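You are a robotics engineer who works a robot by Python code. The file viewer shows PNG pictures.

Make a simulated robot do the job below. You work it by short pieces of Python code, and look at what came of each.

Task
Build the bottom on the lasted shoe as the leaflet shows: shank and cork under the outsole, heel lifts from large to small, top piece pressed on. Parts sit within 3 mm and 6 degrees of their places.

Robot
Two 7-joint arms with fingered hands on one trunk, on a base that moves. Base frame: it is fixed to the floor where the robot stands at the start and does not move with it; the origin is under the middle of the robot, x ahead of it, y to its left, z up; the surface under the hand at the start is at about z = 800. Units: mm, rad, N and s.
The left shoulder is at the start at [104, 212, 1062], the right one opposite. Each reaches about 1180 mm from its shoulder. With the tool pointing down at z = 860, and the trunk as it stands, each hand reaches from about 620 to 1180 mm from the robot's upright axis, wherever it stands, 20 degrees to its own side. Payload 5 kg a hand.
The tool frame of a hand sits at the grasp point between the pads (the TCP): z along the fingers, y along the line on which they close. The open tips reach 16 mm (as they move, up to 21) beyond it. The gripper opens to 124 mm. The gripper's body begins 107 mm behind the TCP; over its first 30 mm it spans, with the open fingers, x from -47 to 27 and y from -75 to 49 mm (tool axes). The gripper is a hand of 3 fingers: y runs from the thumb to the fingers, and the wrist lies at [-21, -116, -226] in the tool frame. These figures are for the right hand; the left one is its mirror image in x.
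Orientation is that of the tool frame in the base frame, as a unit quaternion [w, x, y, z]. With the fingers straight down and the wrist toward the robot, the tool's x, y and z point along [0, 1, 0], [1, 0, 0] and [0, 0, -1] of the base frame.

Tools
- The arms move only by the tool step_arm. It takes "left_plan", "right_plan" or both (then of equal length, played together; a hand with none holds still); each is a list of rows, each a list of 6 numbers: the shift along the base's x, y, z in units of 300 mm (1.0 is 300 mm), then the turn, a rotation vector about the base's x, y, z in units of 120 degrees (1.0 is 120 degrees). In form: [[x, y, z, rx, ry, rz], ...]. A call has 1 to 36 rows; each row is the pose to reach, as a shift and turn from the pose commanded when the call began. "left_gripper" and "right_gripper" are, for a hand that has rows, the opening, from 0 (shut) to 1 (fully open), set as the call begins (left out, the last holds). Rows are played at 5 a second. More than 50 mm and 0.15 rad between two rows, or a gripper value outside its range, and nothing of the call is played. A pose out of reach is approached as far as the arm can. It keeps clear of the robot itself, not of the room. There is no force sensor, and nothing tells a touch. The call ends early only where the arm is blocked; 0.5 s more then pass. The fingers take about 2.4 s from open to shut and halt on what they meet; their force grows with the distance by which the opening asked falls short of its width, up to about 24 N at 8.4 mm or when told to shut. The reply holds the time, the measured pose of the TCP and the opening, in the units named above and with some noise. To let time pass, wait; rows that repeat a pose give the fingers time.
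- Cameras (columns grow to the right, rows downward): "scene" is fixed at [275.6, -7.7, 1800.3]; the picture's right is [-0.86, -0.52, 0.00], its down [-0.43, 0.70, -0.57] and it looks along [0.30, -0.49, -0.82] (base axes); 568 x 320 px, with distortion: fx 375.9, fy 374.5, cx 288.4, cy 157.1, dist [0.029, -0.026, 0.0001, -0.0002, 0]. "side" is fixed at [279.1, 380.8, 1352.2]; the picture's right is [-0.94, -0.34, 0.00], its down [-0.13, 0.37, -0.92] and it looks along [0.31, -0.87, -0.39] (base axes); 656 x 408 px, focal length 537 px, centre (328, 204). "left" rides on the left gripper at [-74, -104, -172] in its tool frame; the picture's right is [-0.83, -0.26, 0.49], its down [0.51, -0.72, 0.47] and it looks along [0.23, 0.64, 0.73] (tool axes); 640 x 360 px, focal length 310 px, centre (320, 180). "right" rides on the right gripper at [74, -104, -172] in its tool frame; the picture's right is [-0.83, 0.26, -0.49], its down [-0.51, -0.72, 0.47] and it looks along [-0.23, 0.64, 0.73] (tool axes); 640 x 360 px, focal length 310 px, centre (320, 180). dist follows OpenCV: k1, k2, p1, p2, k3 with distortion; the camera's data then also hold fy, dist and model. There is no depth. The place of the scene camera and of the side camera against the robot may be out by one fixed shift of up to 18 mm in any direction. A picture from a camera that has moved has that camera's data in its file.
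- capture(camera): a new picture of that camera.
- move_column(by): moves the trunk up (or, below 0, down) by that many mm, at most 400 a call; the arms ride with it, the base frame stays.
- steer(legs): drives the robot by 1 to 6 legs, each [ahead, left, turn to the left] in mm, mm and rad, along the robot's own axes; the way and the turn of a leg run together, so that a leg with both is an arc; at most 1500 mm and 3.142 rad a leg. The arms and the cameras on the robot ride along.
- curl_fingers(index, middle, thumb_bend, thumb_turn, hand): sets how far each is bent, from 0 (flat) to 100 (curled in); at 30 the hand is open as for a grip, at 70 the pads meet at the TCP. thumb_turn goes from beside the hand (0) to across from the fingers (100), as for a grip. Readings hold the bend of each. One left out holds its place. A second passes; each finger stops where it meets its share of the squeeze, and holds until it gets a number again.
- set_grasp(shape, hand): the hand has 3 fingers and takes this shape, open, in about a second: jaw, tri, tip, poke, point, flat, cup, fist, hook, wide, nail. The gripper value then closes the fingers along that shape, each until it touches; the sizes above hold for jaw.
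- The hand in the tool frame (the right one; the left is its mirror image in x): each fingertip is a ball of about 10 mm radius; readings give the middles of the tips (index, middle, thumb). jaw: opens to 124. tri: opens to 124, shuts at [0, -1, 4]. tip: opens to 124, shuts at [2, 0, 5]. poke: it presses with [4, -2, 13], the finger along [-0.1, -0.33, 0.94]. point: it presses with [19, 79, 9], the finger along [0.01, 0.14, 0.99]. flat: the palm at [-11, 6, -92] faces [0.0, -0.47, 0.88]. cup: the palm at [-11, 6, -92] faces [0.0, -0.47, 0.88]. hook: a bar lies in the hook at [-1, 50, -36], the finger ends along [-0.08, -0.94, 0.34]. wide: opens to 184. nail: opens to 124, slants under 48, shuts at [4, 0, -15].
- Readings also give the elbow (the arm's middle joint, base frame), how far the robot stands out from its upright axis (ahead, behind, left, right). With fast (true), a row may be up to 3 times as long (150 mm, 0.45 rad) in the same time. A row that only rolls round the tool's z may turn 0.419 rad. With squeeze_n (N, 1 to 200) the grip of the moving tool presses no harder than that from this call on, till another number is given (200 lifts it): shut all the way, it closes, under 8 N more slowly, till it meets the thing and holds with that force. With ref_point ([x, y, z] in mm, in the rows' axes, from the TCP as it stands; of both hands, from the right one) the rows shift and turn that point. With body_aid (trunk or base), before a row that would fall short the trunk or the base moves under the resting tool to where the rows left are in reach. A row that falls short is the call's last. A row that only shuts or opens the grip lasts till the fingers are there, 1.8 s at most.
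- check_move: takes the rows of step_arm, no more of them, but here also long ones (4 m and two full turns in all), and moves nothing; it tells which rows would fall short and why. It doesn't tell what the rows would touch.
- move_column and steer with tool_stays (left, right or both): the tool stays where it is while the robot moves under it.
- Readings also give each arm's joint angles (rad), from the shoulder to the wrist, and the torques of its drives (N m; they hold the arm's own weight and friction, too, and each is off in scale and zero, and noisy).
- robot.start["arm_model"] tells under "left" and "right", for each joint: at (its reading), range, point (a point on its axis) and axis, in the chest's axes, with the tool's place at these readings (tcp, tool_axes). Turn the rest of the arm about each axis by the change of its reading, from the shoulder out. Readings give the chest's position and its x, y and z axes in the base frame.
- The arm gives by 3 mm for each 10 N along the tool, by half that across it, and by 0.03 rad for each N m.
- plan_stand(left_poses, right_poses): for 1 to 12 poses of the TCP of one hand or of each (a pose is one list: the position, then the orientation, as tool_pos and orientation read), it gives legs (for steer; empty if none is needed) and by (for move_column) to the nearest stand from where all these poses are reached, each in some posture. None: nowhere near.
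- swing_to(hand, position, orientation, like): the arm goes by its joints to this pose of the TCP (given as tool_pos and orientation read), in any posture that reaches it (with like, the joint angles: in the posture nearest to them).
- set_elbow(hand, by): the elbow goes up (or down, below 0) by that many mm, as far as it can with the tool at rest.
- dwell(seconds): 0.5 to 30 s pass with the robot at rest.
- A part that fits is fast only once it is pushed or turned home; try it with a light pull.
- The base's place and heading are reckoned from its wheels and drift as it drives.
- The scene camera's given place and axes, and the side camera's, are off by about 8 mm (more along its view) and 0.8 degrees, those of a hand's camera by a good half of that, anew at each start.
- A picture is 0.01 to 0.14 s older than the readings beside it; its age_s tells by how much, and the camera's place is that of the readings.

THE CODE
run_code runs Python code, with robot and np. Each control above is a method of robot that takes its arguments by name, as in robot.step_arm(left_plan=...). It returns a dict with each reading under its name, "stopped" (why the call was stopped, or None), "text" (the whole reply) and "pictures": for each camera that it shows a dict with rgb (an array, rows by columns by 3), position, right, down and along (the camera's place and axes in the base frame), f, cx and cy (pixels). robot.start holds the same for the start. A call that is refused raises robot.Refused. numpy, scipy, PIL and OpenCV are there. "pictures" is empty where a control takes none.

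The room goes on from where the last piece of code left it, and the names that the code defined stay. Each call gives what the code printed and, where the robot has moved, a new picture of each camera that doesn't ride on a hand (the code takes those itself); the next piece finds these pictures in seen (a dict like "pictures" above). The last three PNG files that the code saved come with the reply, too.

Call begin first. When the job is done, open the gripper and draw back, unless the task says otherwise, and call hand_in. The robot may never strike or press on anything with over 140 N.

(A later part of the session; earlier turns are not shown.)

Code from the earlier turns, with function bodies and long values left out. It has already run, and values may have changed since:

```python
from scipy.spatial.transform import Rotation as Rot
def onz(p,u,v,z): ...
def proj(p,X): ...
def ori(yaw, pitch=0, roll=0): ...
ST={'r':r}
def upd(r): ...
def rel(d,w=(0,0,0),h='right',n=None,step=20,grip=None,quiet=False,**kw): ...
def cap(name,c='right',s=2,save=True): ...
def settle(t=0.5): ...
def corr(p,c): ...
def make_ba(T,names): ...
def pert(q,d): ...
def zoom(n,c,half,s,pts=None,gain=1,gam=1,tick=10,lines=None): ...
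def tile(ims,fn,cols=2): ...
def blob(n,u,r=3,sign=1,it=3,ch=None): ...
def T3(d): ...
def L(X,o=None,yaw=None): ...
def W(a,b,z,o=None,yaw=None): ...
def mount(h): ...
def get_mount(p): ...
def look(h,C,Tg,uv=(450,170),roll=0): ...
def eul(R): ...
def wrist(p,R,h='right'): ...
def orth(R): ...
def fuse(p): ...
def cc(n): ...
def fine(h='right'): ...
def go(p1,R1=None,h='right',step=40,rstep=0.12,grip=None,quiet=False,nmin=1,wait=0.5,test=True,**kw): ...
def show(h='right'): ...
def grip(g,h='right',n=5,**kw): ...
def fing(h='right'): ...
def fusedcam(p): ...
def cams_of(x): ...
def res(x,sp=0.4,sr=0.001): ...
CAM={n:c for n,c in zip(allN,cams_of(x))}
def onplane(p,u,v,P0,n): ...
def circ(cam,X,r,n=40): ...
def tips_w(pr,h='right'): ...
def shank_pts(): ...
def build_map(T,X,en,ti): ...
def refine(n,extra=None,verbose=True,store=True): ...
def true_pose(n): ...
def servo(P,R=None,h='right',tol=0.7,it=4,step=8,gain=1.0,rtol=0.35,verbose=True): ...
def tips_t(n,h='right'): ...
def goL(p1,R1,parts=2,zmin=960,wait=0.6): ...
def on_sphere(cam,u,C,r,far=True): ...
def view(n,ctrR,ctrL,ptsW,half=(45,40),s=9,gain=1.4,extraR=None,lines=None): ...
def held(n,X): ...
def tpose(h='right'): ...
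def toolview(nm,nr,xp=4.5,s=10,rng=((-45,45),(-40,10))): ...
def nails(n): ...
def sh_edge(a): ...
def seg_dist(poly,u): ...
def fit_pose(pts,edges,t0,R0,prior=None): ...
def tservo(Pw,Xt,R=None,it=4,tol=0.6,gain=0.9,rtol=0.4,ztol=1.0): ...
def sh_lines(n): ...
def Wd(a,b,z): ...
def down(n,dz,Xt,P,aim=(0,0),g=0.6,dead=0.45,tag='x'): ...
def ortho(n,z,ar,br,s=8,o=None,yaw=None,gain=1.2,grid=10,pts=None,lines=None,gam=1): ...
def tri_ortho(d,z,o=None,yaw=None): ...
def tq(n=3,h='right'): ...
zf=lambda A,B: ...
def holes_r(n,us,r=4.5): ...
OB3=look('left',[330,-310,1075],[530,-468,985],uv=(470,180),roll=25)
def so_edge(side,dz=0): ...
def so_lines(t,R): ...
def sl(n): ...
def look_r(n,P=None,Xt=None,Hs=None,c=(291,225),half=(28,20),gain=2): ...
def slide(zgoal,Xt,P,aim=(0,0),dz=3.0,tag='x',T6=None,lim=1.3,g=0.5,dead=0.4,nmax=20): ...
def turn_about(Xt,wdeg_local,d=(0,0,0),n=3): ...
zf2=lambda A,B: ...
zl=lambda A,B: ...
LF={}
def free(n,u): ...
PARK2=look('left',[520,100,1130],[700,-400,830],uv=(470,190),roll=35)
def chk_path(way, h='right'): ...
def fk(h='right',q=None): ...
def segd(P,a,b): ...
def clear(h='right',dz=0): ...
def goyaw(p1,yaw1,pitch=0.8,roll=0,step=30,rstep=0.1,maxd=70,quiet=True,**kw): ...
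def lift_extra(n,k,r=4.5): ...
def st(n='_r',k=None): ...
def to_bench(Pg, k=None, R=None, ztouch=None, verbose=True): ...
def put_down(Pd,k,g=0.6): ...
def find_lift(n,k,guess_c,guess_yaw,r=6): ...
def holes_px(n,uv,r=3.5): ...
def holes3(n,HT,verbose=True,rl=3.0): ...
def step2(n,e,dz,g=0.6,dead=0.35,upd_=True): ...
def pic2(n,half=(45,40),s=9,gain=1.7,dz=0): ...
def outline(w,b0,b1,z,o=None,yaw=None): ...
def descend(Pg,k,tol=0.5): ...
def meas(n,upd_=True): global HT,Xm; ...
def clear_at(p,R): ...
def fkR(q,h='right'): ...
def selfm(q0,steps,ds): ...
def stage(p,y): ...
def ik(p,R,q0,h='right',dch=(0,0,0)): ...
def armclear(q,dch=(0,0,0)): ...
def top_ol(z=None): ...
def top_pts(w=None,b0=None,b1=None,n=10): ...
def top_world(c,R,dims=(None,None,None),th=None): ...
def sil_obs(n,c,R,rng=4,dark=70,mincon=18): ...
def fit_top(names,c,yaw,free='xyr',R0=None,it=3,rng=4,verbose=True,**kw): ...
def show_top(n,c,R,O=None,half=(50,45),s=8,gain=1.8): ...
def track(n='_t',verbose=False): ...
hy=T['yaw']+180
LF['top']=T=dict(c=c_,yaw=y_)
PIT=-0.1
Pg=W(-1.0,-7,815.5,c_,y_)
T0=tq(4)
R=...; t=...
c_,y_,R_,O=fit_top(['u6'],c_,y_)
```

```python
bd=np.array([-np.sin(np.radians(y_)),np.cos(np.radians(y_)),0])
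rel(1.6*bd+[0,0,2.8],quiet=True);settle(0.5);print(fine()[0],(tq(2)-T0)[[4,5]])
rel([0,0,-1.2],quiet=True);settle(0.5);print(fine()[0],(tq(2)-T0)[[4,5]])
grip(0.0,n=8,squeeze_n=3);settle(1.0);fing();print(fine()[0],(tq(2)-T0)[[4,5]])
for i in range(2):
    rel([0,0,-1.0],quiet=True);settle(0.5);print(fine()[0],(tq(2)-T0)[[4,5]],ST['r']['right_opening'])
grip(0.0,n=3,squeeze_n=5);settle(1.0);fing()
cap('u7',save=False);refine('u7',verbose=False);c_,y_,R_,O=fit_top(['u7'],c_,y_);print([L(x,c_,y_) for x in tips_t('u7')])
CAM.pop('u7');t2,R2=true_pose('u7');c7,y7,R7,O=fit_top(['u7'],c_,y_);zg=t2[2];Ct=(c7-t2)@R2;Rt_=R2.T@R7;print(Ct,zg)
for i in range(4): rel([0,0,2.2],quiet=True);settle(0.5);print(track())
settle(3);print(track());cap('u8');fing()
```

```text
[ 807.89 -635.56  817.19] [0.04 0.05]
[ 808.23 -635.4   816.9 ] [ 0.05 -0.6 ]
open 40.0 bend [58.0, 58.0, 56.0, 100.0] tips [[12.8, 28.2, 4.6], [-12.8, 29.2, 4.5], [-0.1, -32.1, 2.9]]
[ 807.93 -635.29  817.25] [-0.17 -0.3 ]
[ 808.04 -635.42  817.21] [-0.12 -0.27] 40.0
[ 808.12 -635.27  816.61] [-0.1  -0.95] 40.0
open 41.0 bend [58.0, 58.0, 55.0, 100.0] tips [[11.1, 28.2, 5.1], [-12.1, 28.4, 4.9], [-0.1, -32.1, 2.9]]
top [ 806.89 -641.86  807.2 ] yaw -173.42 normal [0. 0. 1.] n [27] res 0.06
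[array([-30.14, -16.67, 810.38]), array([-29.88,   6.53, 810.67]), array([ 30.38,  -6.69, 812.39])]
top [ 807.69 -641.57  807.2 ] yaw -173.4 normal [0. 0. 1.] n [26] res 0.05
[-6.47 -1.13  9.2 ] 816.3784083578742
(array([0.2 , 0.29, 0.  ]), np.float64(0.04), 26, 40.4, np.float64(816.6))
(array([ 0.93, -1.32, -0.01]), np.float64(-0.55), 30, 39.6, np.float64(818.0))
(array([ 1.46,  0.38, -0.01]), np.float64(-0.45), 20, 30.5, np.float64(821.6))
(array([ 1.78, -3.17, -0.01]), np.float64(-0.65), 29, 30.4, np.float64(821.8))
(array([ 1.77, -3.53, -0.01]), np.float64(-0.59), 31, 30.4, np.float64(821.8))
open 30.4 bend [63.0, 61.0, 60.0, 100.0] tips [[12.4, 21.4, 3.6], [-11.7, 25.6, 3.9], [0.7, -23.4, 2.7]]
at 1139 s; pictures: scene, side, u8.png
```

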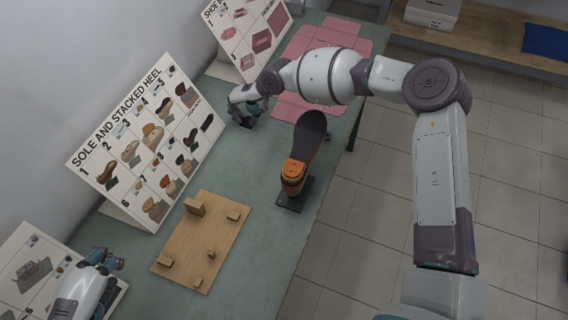

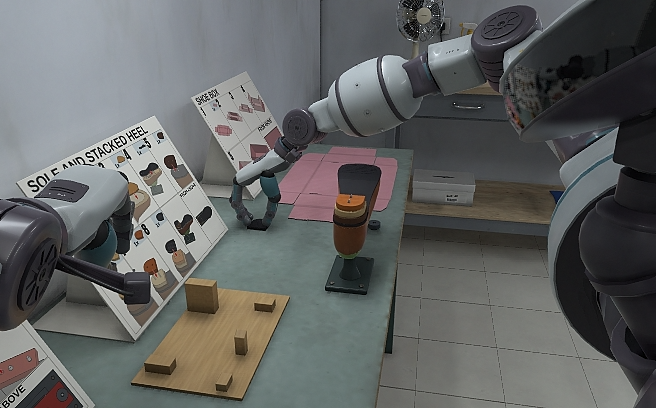

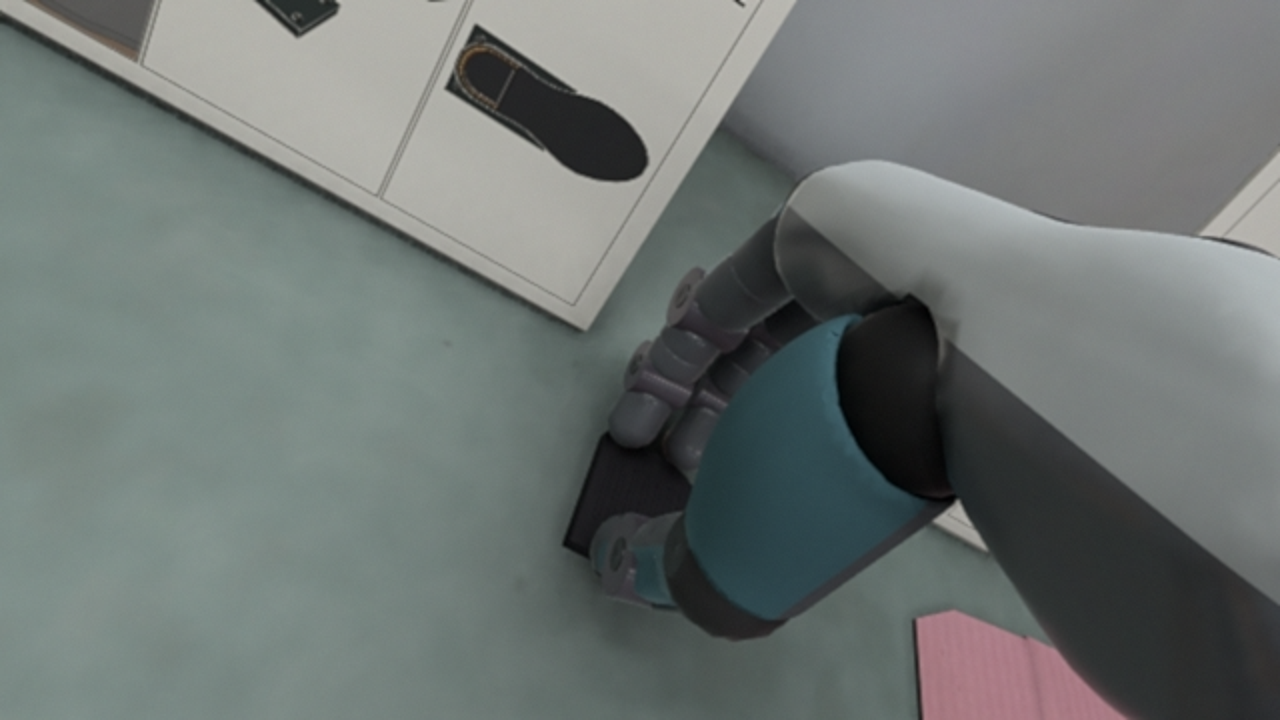

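```python
def redo_top(tag,g=0.43,up=22):
    global c_,y_,R_
    grip(g,n=6,squeeze_n=200);settle(0.5);rel([0,0,8],step=4,quiet=True);rel([0,0,up-8],step=7,quiet=True);settle(0.5)
    cap(tag,save=False);refine(tag,verbose=False);c_,y_,R_,O=fit_top([tag],c_,y_,rng=6);LF['top']=dict(c=c_,yaw=y_)
    return show_top(tag,c_,R_,O)
def down_top(pit=-0.1,flip=180,a0=-1.0,b0=-7,thr=0.35):
    global T0
    Pg=W(a0,b0,815.5,c_,y_);t,R=st();rel(Pg+[0,0,11]-t,np.degrees(Rot.from_matrix(ori(y_+flip,pit)@R.T).as_rotvec()),step=4,quiet=True);settle(0.5)
    for zz in (5,2.6):
        t,R=st();d=Pg+[0,0,zz]-t;rel(d*[0.6,0.6,1],step=2.5,quiet=True);settle(0.5)
    T0=tq(4)
    for i in range(7):
        t,R=st();d=Pg-t;c=0.5*np.where(np.abs(d[:2])>1.0,d[:2],0)
        rel([c[0],c[1],-0.9],quiet=True);settle(0.5);dT=tq(3)-T0;t,R=st();print(i,t-Pg,fine()[0][2].round(1),eul(R),dT[[4,5]])
        if np.hypot(dT[4],dT[5])>thr:break
redo_top('u9').save('z1.png');down_top()
grip(0.0,n=8,squeeze_n=14);settle(1.5);fing();print(fine()[0],(tq(2)-T0)[[4,5]])
cap('v0');print(tips_t('v0')[:,2]);t2,R2=true_pose('v0');c7,y7,R7,O=fit_top(['v0'],c_,y_);zg=t2[2];Ct=(c7-t2)@R2;Rt_=R2.T@R7;print(Ct,zg)
```

```text
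top [ 806.92 -642.48  807.2 ] yaw -173.7 normal [0. 0. 1.] n [51] res 0.07
0 [ 1.13 -0.54  0.94] 817.2 [ 5.85  0.15 -0.05] [0.01 0.11]
1 [-0.77  0.38  0.94] 816.6 [ 5.94  0.19 -0.03] [ 0.11 -0.03]
2 [-1.34 -0.97  0.15] 815.8 [ 5.95  0.1  -0.17] [ 0.12 -0.33]
3 [-1.09 -0.3   0.25] 815.8 [ 5.94  0.11 -0.17] [-0.02 -0.19]
4 [-1.57 -0.81 -0.24] 815.7 [ 5.99  0.06 -0.21] [ 0.07 -0.52]
open 37.9 bend [58.0, 59.0, 57.0, 100.0] tips [[13.3, 28.4, 5.4], [-11.9, 27.3, 4.7], [-0.2, -32.7, 4.6]]
[ 805.62 -635.53  816.11] [-0.08 -0.29]
[810.63 811.29 811.64]
top [ 803.94 -643.08  807.2 ] yaw -174.24 normal [0. 0. 1.] n [26] res 0.06
[-7.35 -2.43  8.91] 816.1153980701137
at 1165 s; pictures: scene, side, z1.png, v0.png
```

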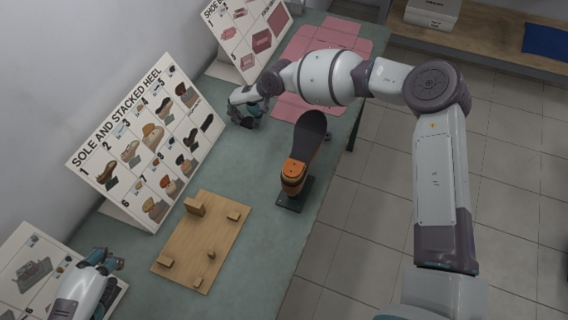

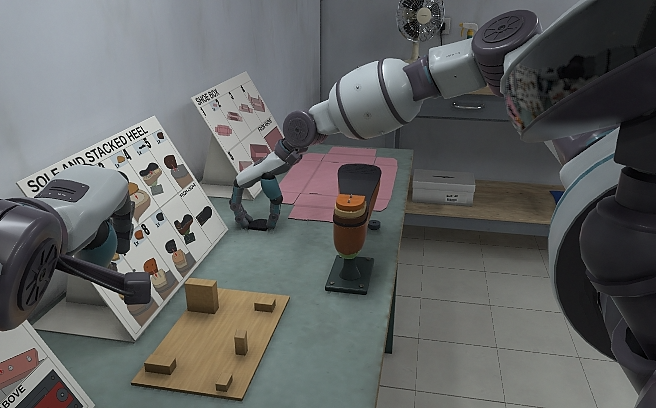

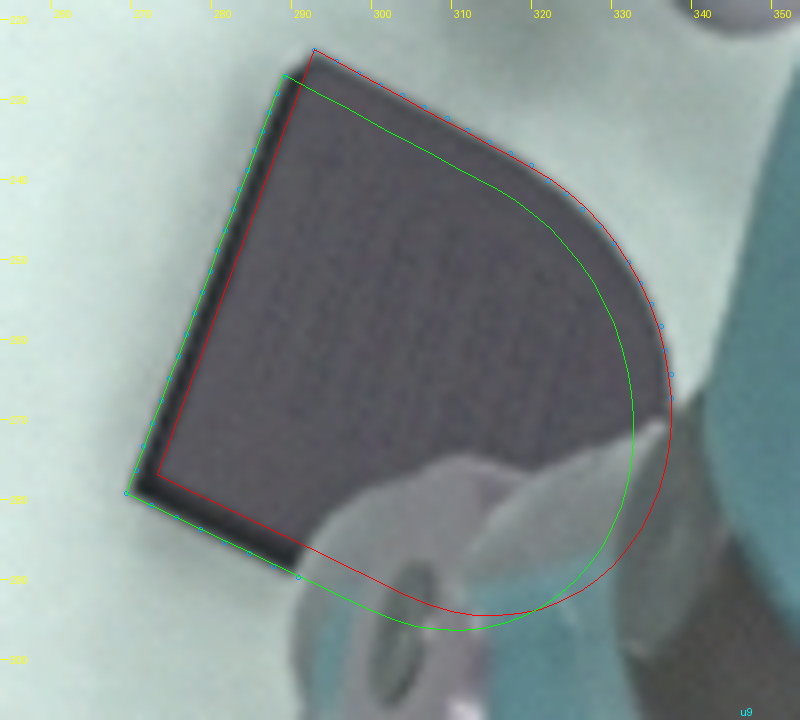

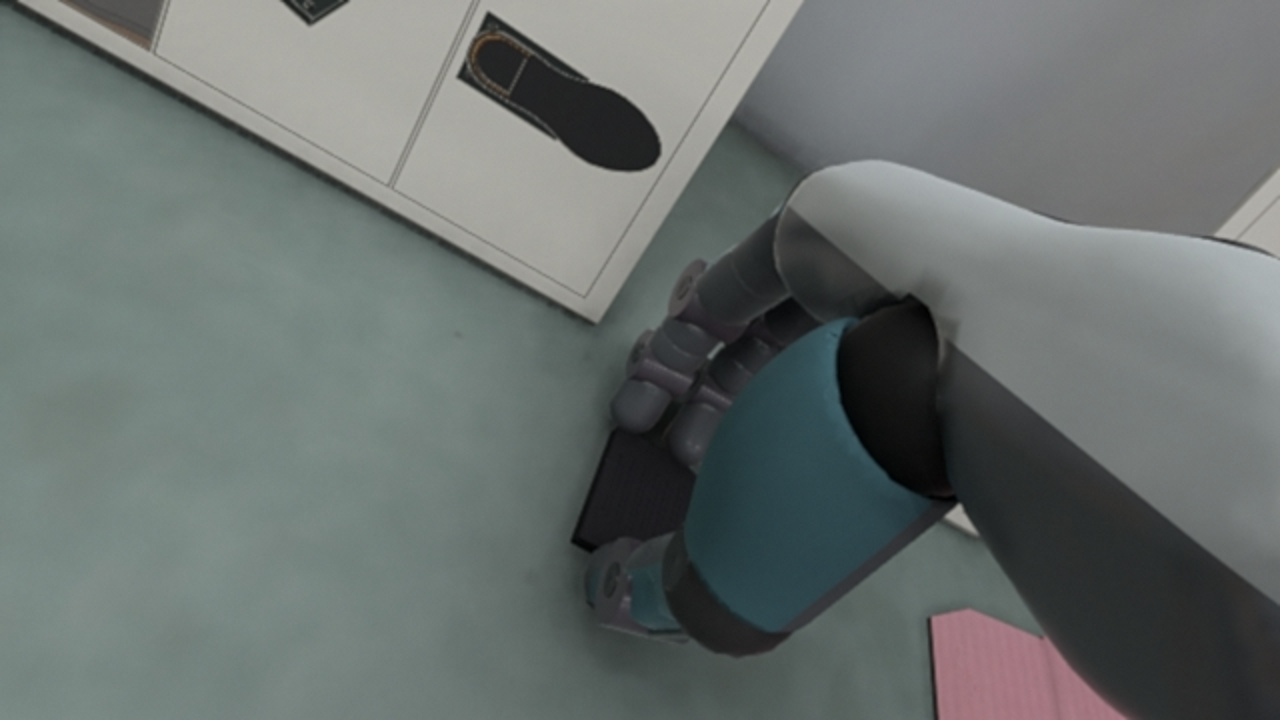

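```python
for i in range(6):
    rel([0,0,1.4],n=2,quiet=True);settle(0.5);tr=track();print(tr)
    if tr[3]<33:break
settle(3);print(track());cap('v1');fing()
```

```text
(array([ 0.5 , -0.24,  0.  ]), np.float64(-0.39), 26, 37.6, np.float64(816.7))
(array([ 0.52, -0.23,  0.  ]), np.float64(-0.72), 26, 36.8, np.float64(816.9))
(array([ 1.44, -2.05,  0.  ]), np.float64(-0.14), 29, 29.4, np.float64(820.8))
(array([ 0.89, -2.21, -0.01]), np.float64(-0.45), 28, 28.4, np.float64(821.5))
open 28.4 bend [64.0, 61.0, 61.0, 100.0] tips [[11.4, 20.6, 4.1], [-13.6, 23.7, 5.9], [-0.1, -24.3, 3.0]]
at 1171 s; pictures: scene, side, v1.png
```

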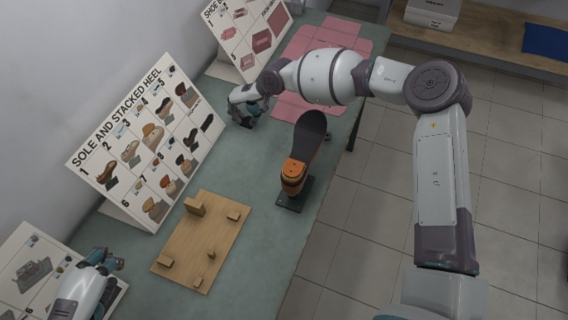

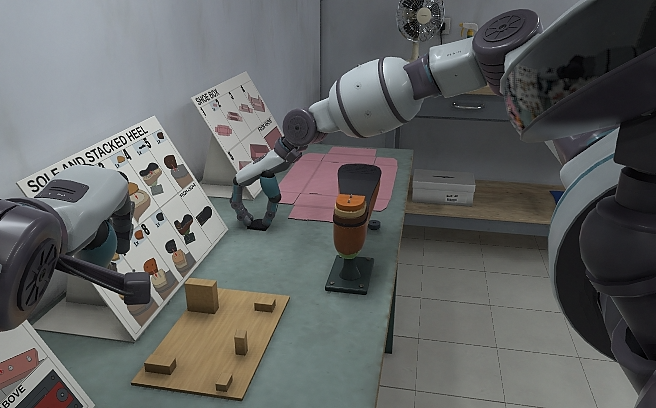

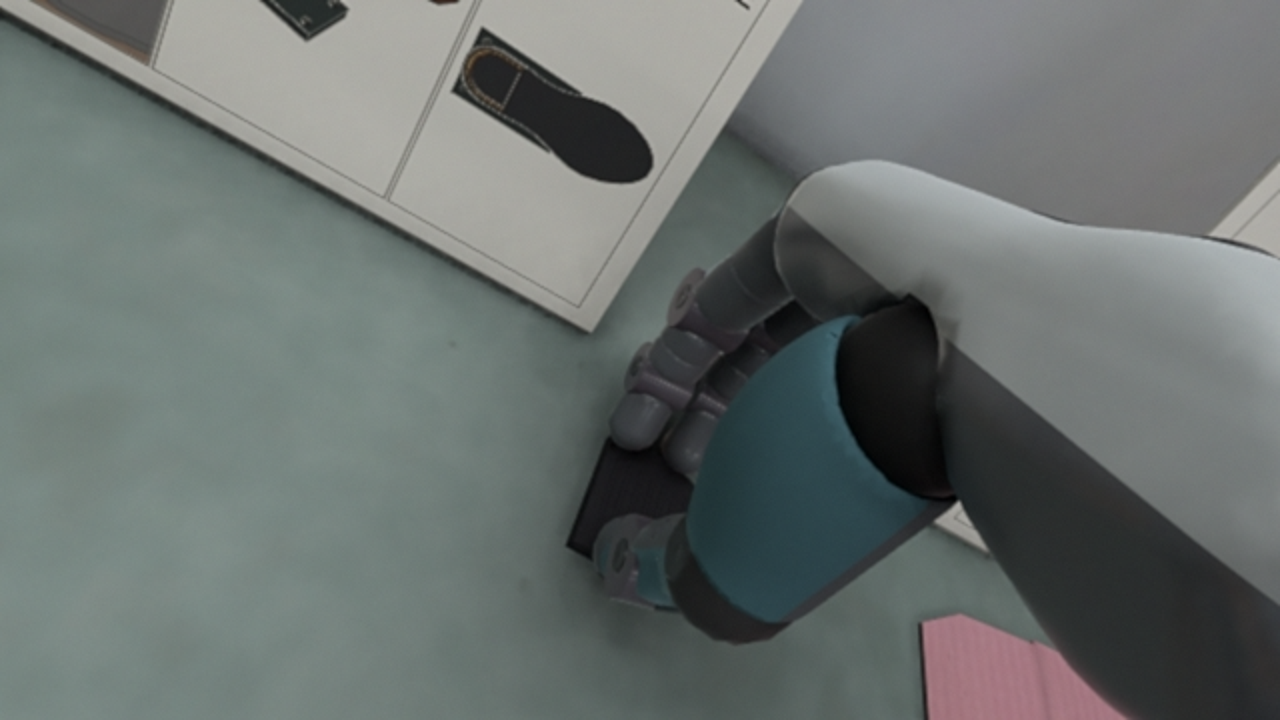

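```python
redo_top('v2',up=40).save('z1.png')
upd(robot.set_grasp(shape='nail',hand='right'));grip(0.405,n=8);settle(0.5);fing()
Rg=ori(y_+180,0);Pn=W(0,-0.5,796.5,c_,y_)-Rg@[2.7,-0.3,0];t,R=st()
rel(Pn+[0,0,22]-t,np.degrees(Rot.from_matrix(Rg@R.T).as_rotvec()),step=6,quiet=True);settle(0.5);print(clear(dz=-22))
if clear(dz=-22)['fore'][0]<25: upd(robot.set_elbow(hand='right',by=60));settle(0.5);print(clear(dz=-22))
t,R=st();rel((Pn+[0,0,13]-t)*[.7,.7,1],step=3,quiet=True);settle(0.5)
cap('v3');refine('v3',verbose=False);c_,y_,R_,O=fit_top(['v3'],c_,y_);print([L(x,c_,y_) for x in tips_t('v3')],true_pose('v3')[0]-Pn)
```

```text
top [ 807.2  -642.58  807.2 ] yaw -174.72 normal [0. 0. 1.] n [52] res 0.17
open 50.4 bend [62.0, 93.0, 43.0, 100.0] tips [[2.9, 34.9, -12.7], [-12.8, -3.5, -56.7], [1.6, -36.3, -14.7]]
{'upper': (254, 'last'), 'fore': (12, 'last'), 'wrist': (54, 'last'), 'hand': (45, 'leaflet'), 'cam': (72, 'last')}
{'upper': (274, 'last'), 'fore': (23, 'last'), 'wrist': (55, 'last'), 'hand': (45, 'leaflet'), 'cam': (73, 'last')}
top [ 807.79 -642.39  807.2 ] yaw -174.6 normal [0. 0. 1.] n [62] res 0.18
[array([-35.59,  -0.05, 821.68]), array([  2.89,  15.57, 865.64]), array([ 35.61,   1.36, 823.51])] [ 1.08 -0.52 12.41]
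at 1187 s; pictures: scene, side, z1.png, v3.png
```

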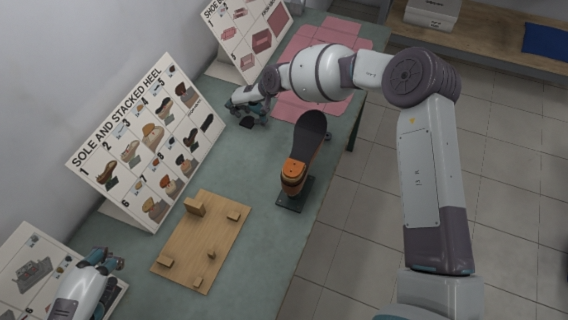

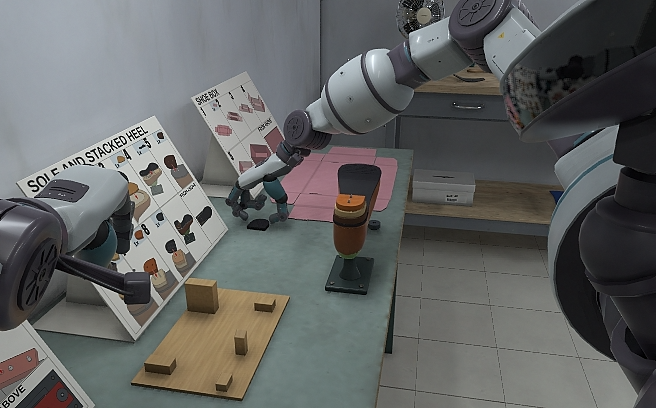

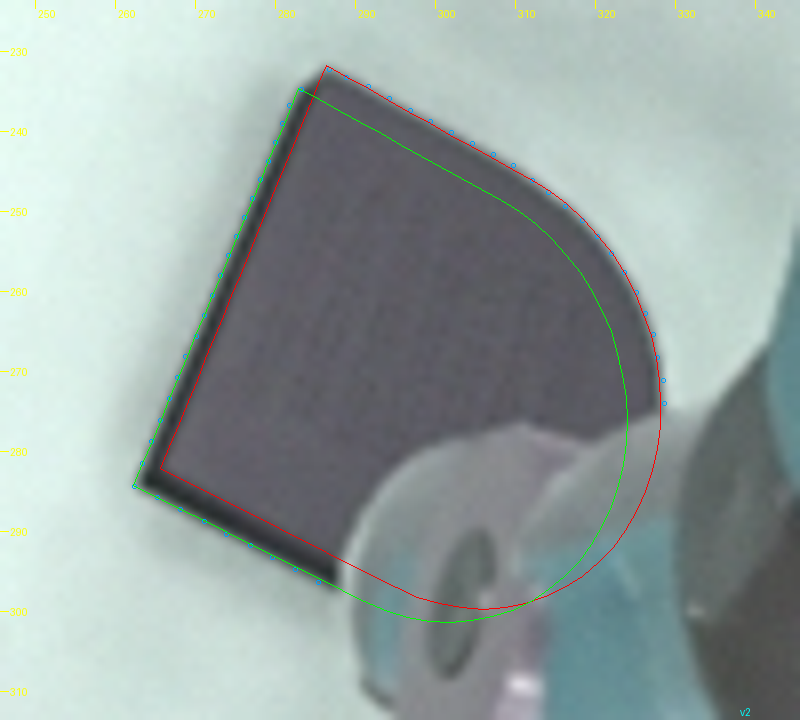

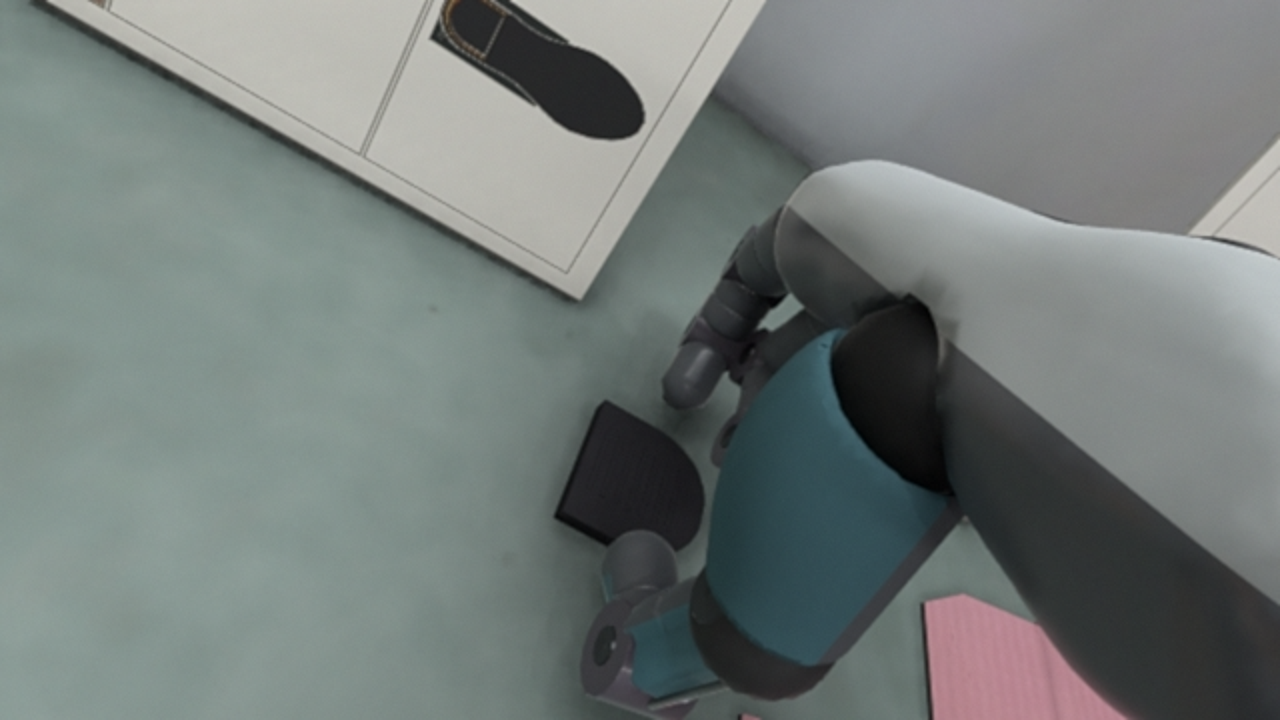

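```python
Rg=ori(y_+180,0);Pn=W(0,-1.5,796.5,c_,y_)-Rg@[2.5,-0.5,0]
for zz in (7,3.5):
    t,R=st();rel((Pn+[0,0,zz]-t)*[.6,.6,1],step=2.5,quiet=True);settle(0.5)
T0=tq(4)
for i in range(7):
    t,R=st();d=Pn-t;c=0.5*np.where(np.abs(d[:2])>1.0,d[:2],0)
    rel([c[0],c[1],-1.1],quiet=True);settle(0.5);dT=tq(3)-T0;t,R=st();print(i,t-Pn,fine()[0][2].round(1),eul(R),dT[[4,5]],tips_t('_r')[[0,2],2])
    if np.hypot(dT[4],dT[5])>0.45:break
grip(0.0,n=6,squeeze_n=5);settle(1.0);fing();print(fine()[0],(tq(2)-T0)[[4,5]])
cap('v4',save=False);print(tips_t('v4')[:,2]);t2,R2=true_pose('v4');c7,y7,R7,O=fit_top(['v4'],c_,y_);zg=t2[2];Ct=(c7-t2)@R2;Rt_=R2.T@R7;print(Ct,zg)
rel([0,0,9],n=2,quiet=True);settle(0.5);print(track());settle(2);print(track());cap('v5');fing()
```

```text
0 [ 0.44 -0.    2.8 ] 799.7 [ 5.5  -0.29  0.11] [-0.08  0.06] [812.05 813.92]
1 [1.13 0.26 1.65] 798.2 [ 5.51 -0.24  0.15] [-0.01 -0.03] [810.92 812.75]
2 [ 0.15 -0.64  1.97] 798.4 [ 5.46 -0.19  0.24] [-0.22 -0.73] [811.8  813.02]
open 38.3 bend [70.0, 99.0, 50.0, 100.0] tips [[3.7, 27.6, -15.2], [-13.2, -4.0, -69.3], [3.6, -31.2, -15.5]]
[ 806.58 -644.09  797.82] [-0.12 -0.07]
[813.04 867.17 813.28]
top [ 805.89 -642.1   807.2 ] yaw -174.02 normal [0. 0. 1.] n [40] res 0.12
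[ 2.02 -0.49 -9.39] 797.8222116256627
(array([ 0.74, -0.75, -0.  ]), np.float64(0.16), 42, 38.0, np.float64(805.9))
(array([ 0.74, -0.7 , -0.  ]), np.float64(0.4), 41, 38.0, np.float64(805.9))
open 38.0 bend [70.0, 99.0, 50.0, 100.0] tips [[3.7, 27.6, -15.2], [-13.2, -4.0, -69.3], [3.6, -31.2, -15.5]]
at 1204 s; pictures: scene, side, v5.png
```

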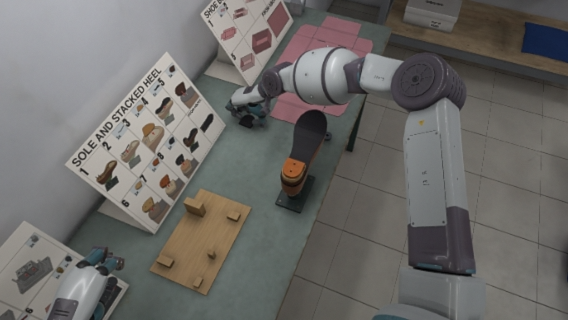

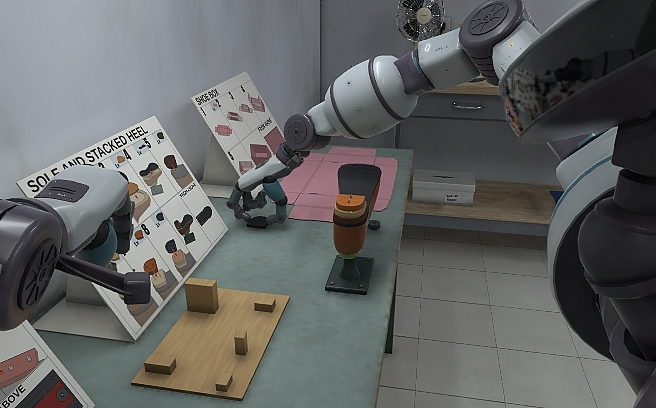

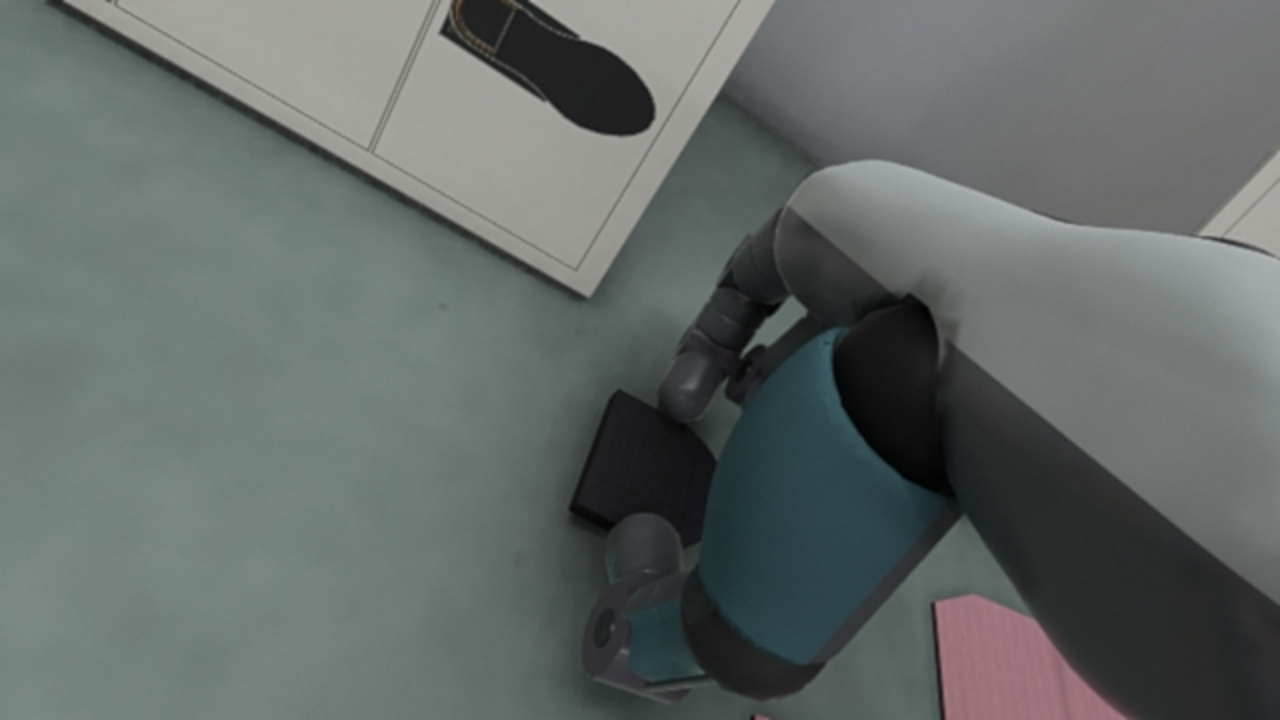

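```python
for y in (-20,-47,-74,-100):
    goyaw([800,-642,809],y,pitch=0.0,step=10,rstep=0.06);tr=track();c2_=clear();print(y,tr,{a:b[0] for a,b in c2_.items()},ST['r']['right_elbow'])
    if tr[3]<33:break
    if c2_['fore'][0]<28: upd(robot.set_elbow(hand='right',by=40));settle(0.5)
cap('v6');show()
```

```text
-20 (array([ 0.88, -0.81,  0.01]), np.float64(0.18), 45, 38.0, np.float64(807.8)) {'upper': 296, 'fore': 40, 'wrist': 42, 'hand': 57, 'cam': 77} [373.0, -517.9, 1332.8]
-47 (array([ 0.95, -0.99, -0.01]), np.float64(0.21), 45, 38.0, np.float64(810.2)) {'upper': 294, 'fore': 56, 'wrist': 64, 'hand': 67, 'cam': 99} [397.7, -483.0, 1344.7]
-74 (array([ 0.82, -0.48,  0.  ]), np.float64(0.32), 23, 37.9, np.float64(807.4)) {'upper': 270, 'fore': 73, 'wrist': 104, 'hand': 72, 'cam': 67} [405.3, -506.6, 1307.7]
-100 (array([ 1.48, -1.08, -0.  ]), np.float64(-1.2), 21, 36.1, np.float64(809.5)) {'upper': 229, 'fore': 87, 'wrist': 87, 'hand': 80, 'cam': 33} [416.7, -528.2, 1254.7]
right t 1214.1 pos [ 799.28 -643.35  809.55] yaw,roll,pitch [-100.08   -0.1    -0.09] open 36.1 q [-0.35  2.39  0.34  1.33  1.63 -1.26  2.12] elb [416.7, -528.2, 1254.7]
at 1214 s; pictures: scene, side, v6.png
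```

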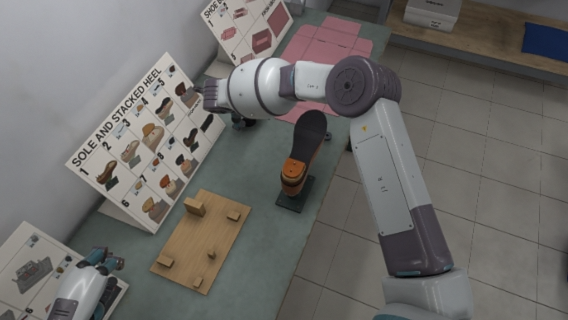

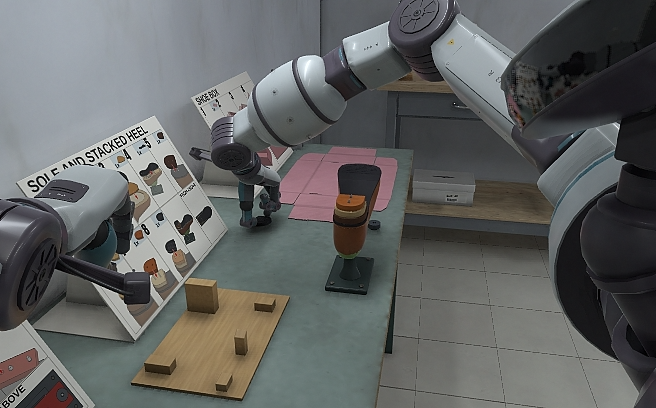

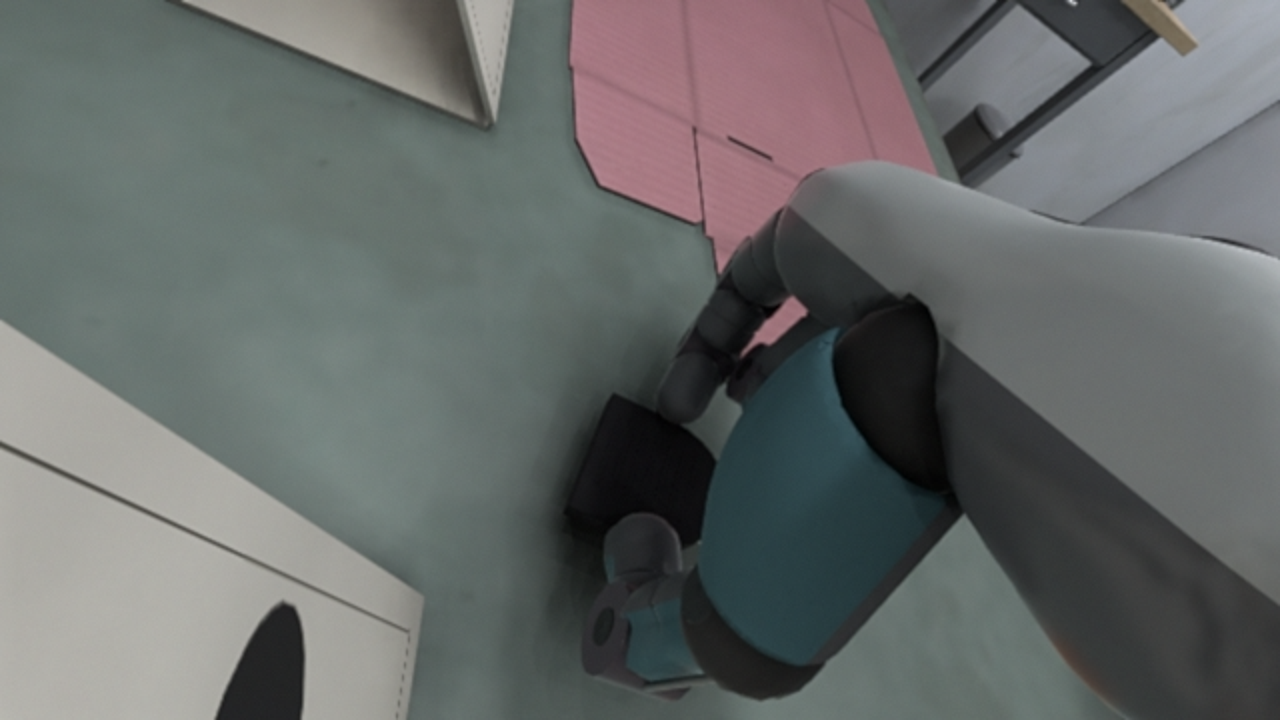

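```python
t,R=fine();rel([0,0,zg+4-t[2]],step=3,quiet=True);settle(0.5);print(track())
t,R=fine();rel([0,0,zg+2-t[2]],quiet=True);settle(0.5);print(track())
t,R=fine();cg=t+R@Ct;yg=eul(R)[0]+180
grip(0.385,n=4,squeeze_n=200);settle(0.5);fing()
rel([0,0,10],step=4,quiet=True);rel([0,0,55],step=14,quiet=True);settle(0.5)
cap('v7',save=False);refine('v7',verbose=False);c_,y_,R_,O=fit_top(['v7'],np.r_[cg[:2],807.2],yg,rng=6,dark=45,mincon=10);show_top('v7',c_,R_,O).save('z1.png')
for y in (-60,-20,20,50,y_):
    goyaw([c_[0],c_[1],875],y,pitch=0.0);c2_=clear();print(y,{a:b[0] for a,b in c2_.items()},ST['r']['right_elbow'])
cap('v8');show();print(clear(dz=-78))
```

```text
(array([ 1.66, -0.77,  0.01]), np.float64(-1.43), 34, 36.0, np.float64(803.2))
(array([ 1.58, -0.49,  0.01]), np.float64(-1.15), 34, 37.0, np.float64(802.0))
open 48.2 bend [64.0, 93.0, 44.0, 100.0] tips [[2.4, 34.4, -15.1], [-13.5, -4.1, -57.0], [3.1, -34.5, -17.0]]
top [ 796.68 -644.68  807.2 ] yaw 88.66 normal [0. 0. 1.] n [58] res 0.21
-60 {'upper': 275, 'fore': 84, 'wrist': 99, 'hand': 103, 'cam': 130} [310.9, -605.2, 1267.4]
-20 {'upper': 280, 'fore': 69, 'wrist': 79, 'hand': 90, 'cam': 117} [254.0, -645.5, 1222.3]
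20 {'upper': 247, 'fore': 68, 'wrist': 101, 'hand': 87, 'cam': 74} [259.7, -656.4, 1172.2]
50 {'upper': 194, 'fore': 74, 'wrist': 139, 'hand': 87, 'cam': 85} [313.8, -634.5, 1157.0]
88.65797476515108 {'upper': 106, 'fore': 62, 'wrist': 143, 'hand': 95, 'cam': 150} [414.6, -568.8, 1130.3]
right t 1233.5 pos [ 795.79 -644.9   875.44] yaw,roll,pitch [88.5  -0.02 -0.11] open 48.2 q [-0.74  2.23  1.06  0.58  2.54 -1.7  -1.91] elb [414.6, -568.8, 1130.3]
{'upper': (106, 'last'), 'fore': (26, 'last'), 'wrist': (105, 'leaflet2'), 'hand': (57, 'leaflet'), 'cam': (136, 'last')}
at 1234 s; pictures: scene, side, z1.png, v8.png
```

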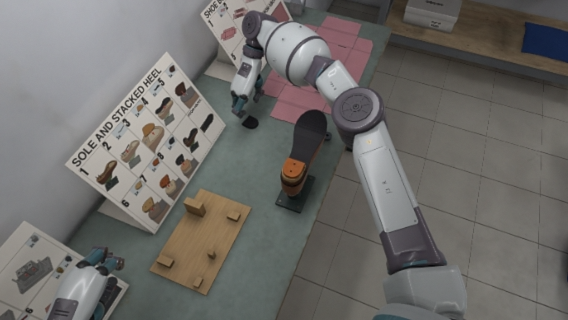

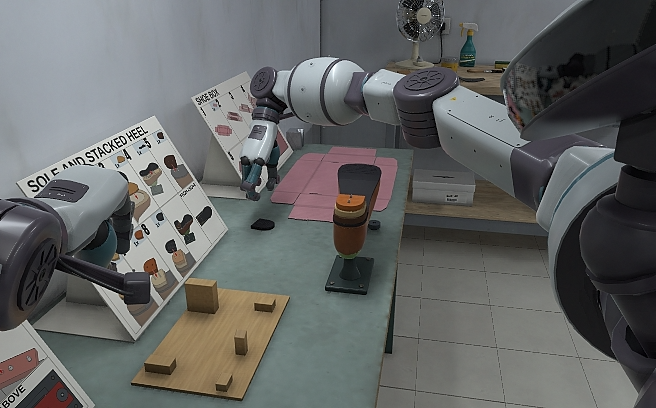

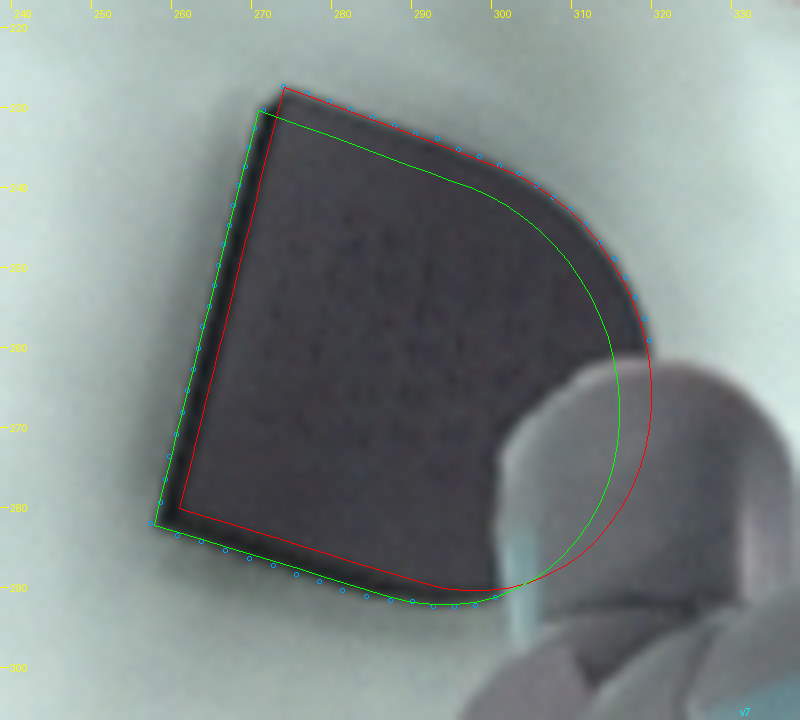

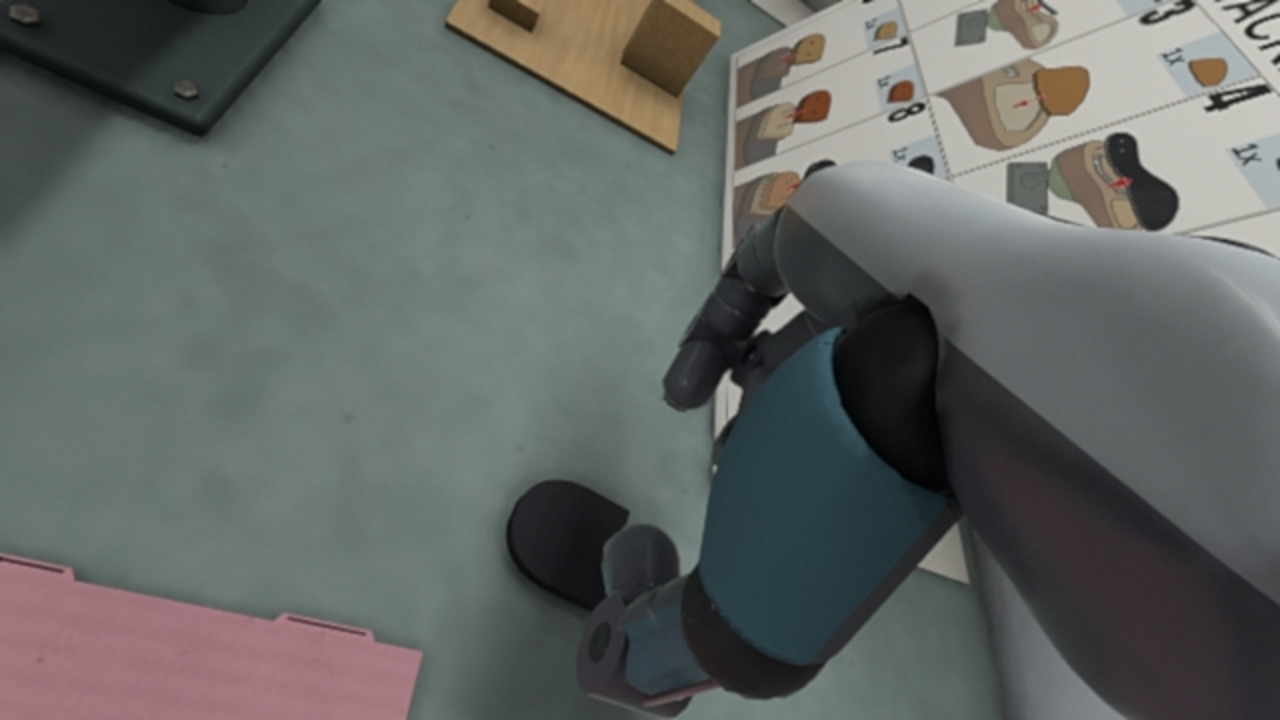

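```python
for n in ('c8','g2','v8','m4'): refine(n,verbose=False)
g=onz(cc('g2'),193,165,820);g2=onz(cc('g2'),222,88,850);print(g,g2)
ims=[zoom(n,proj(cc(n),g),(28,24),10,gain=1.2,tick=5) for n in ('c8','g2','v8')]+[zoom(n,proj(cc(n),g2-[0,0,15]),(40,34),7,gain=1.2,tick=5) for n in ('c8','g2','v8')];tile(ims,'z1.png',3)
```

```text
[ 640.41 -329.44  820.  ] [ 756.19 -282.24  850.  ]
at 1234 s; pictures: z1.png
```

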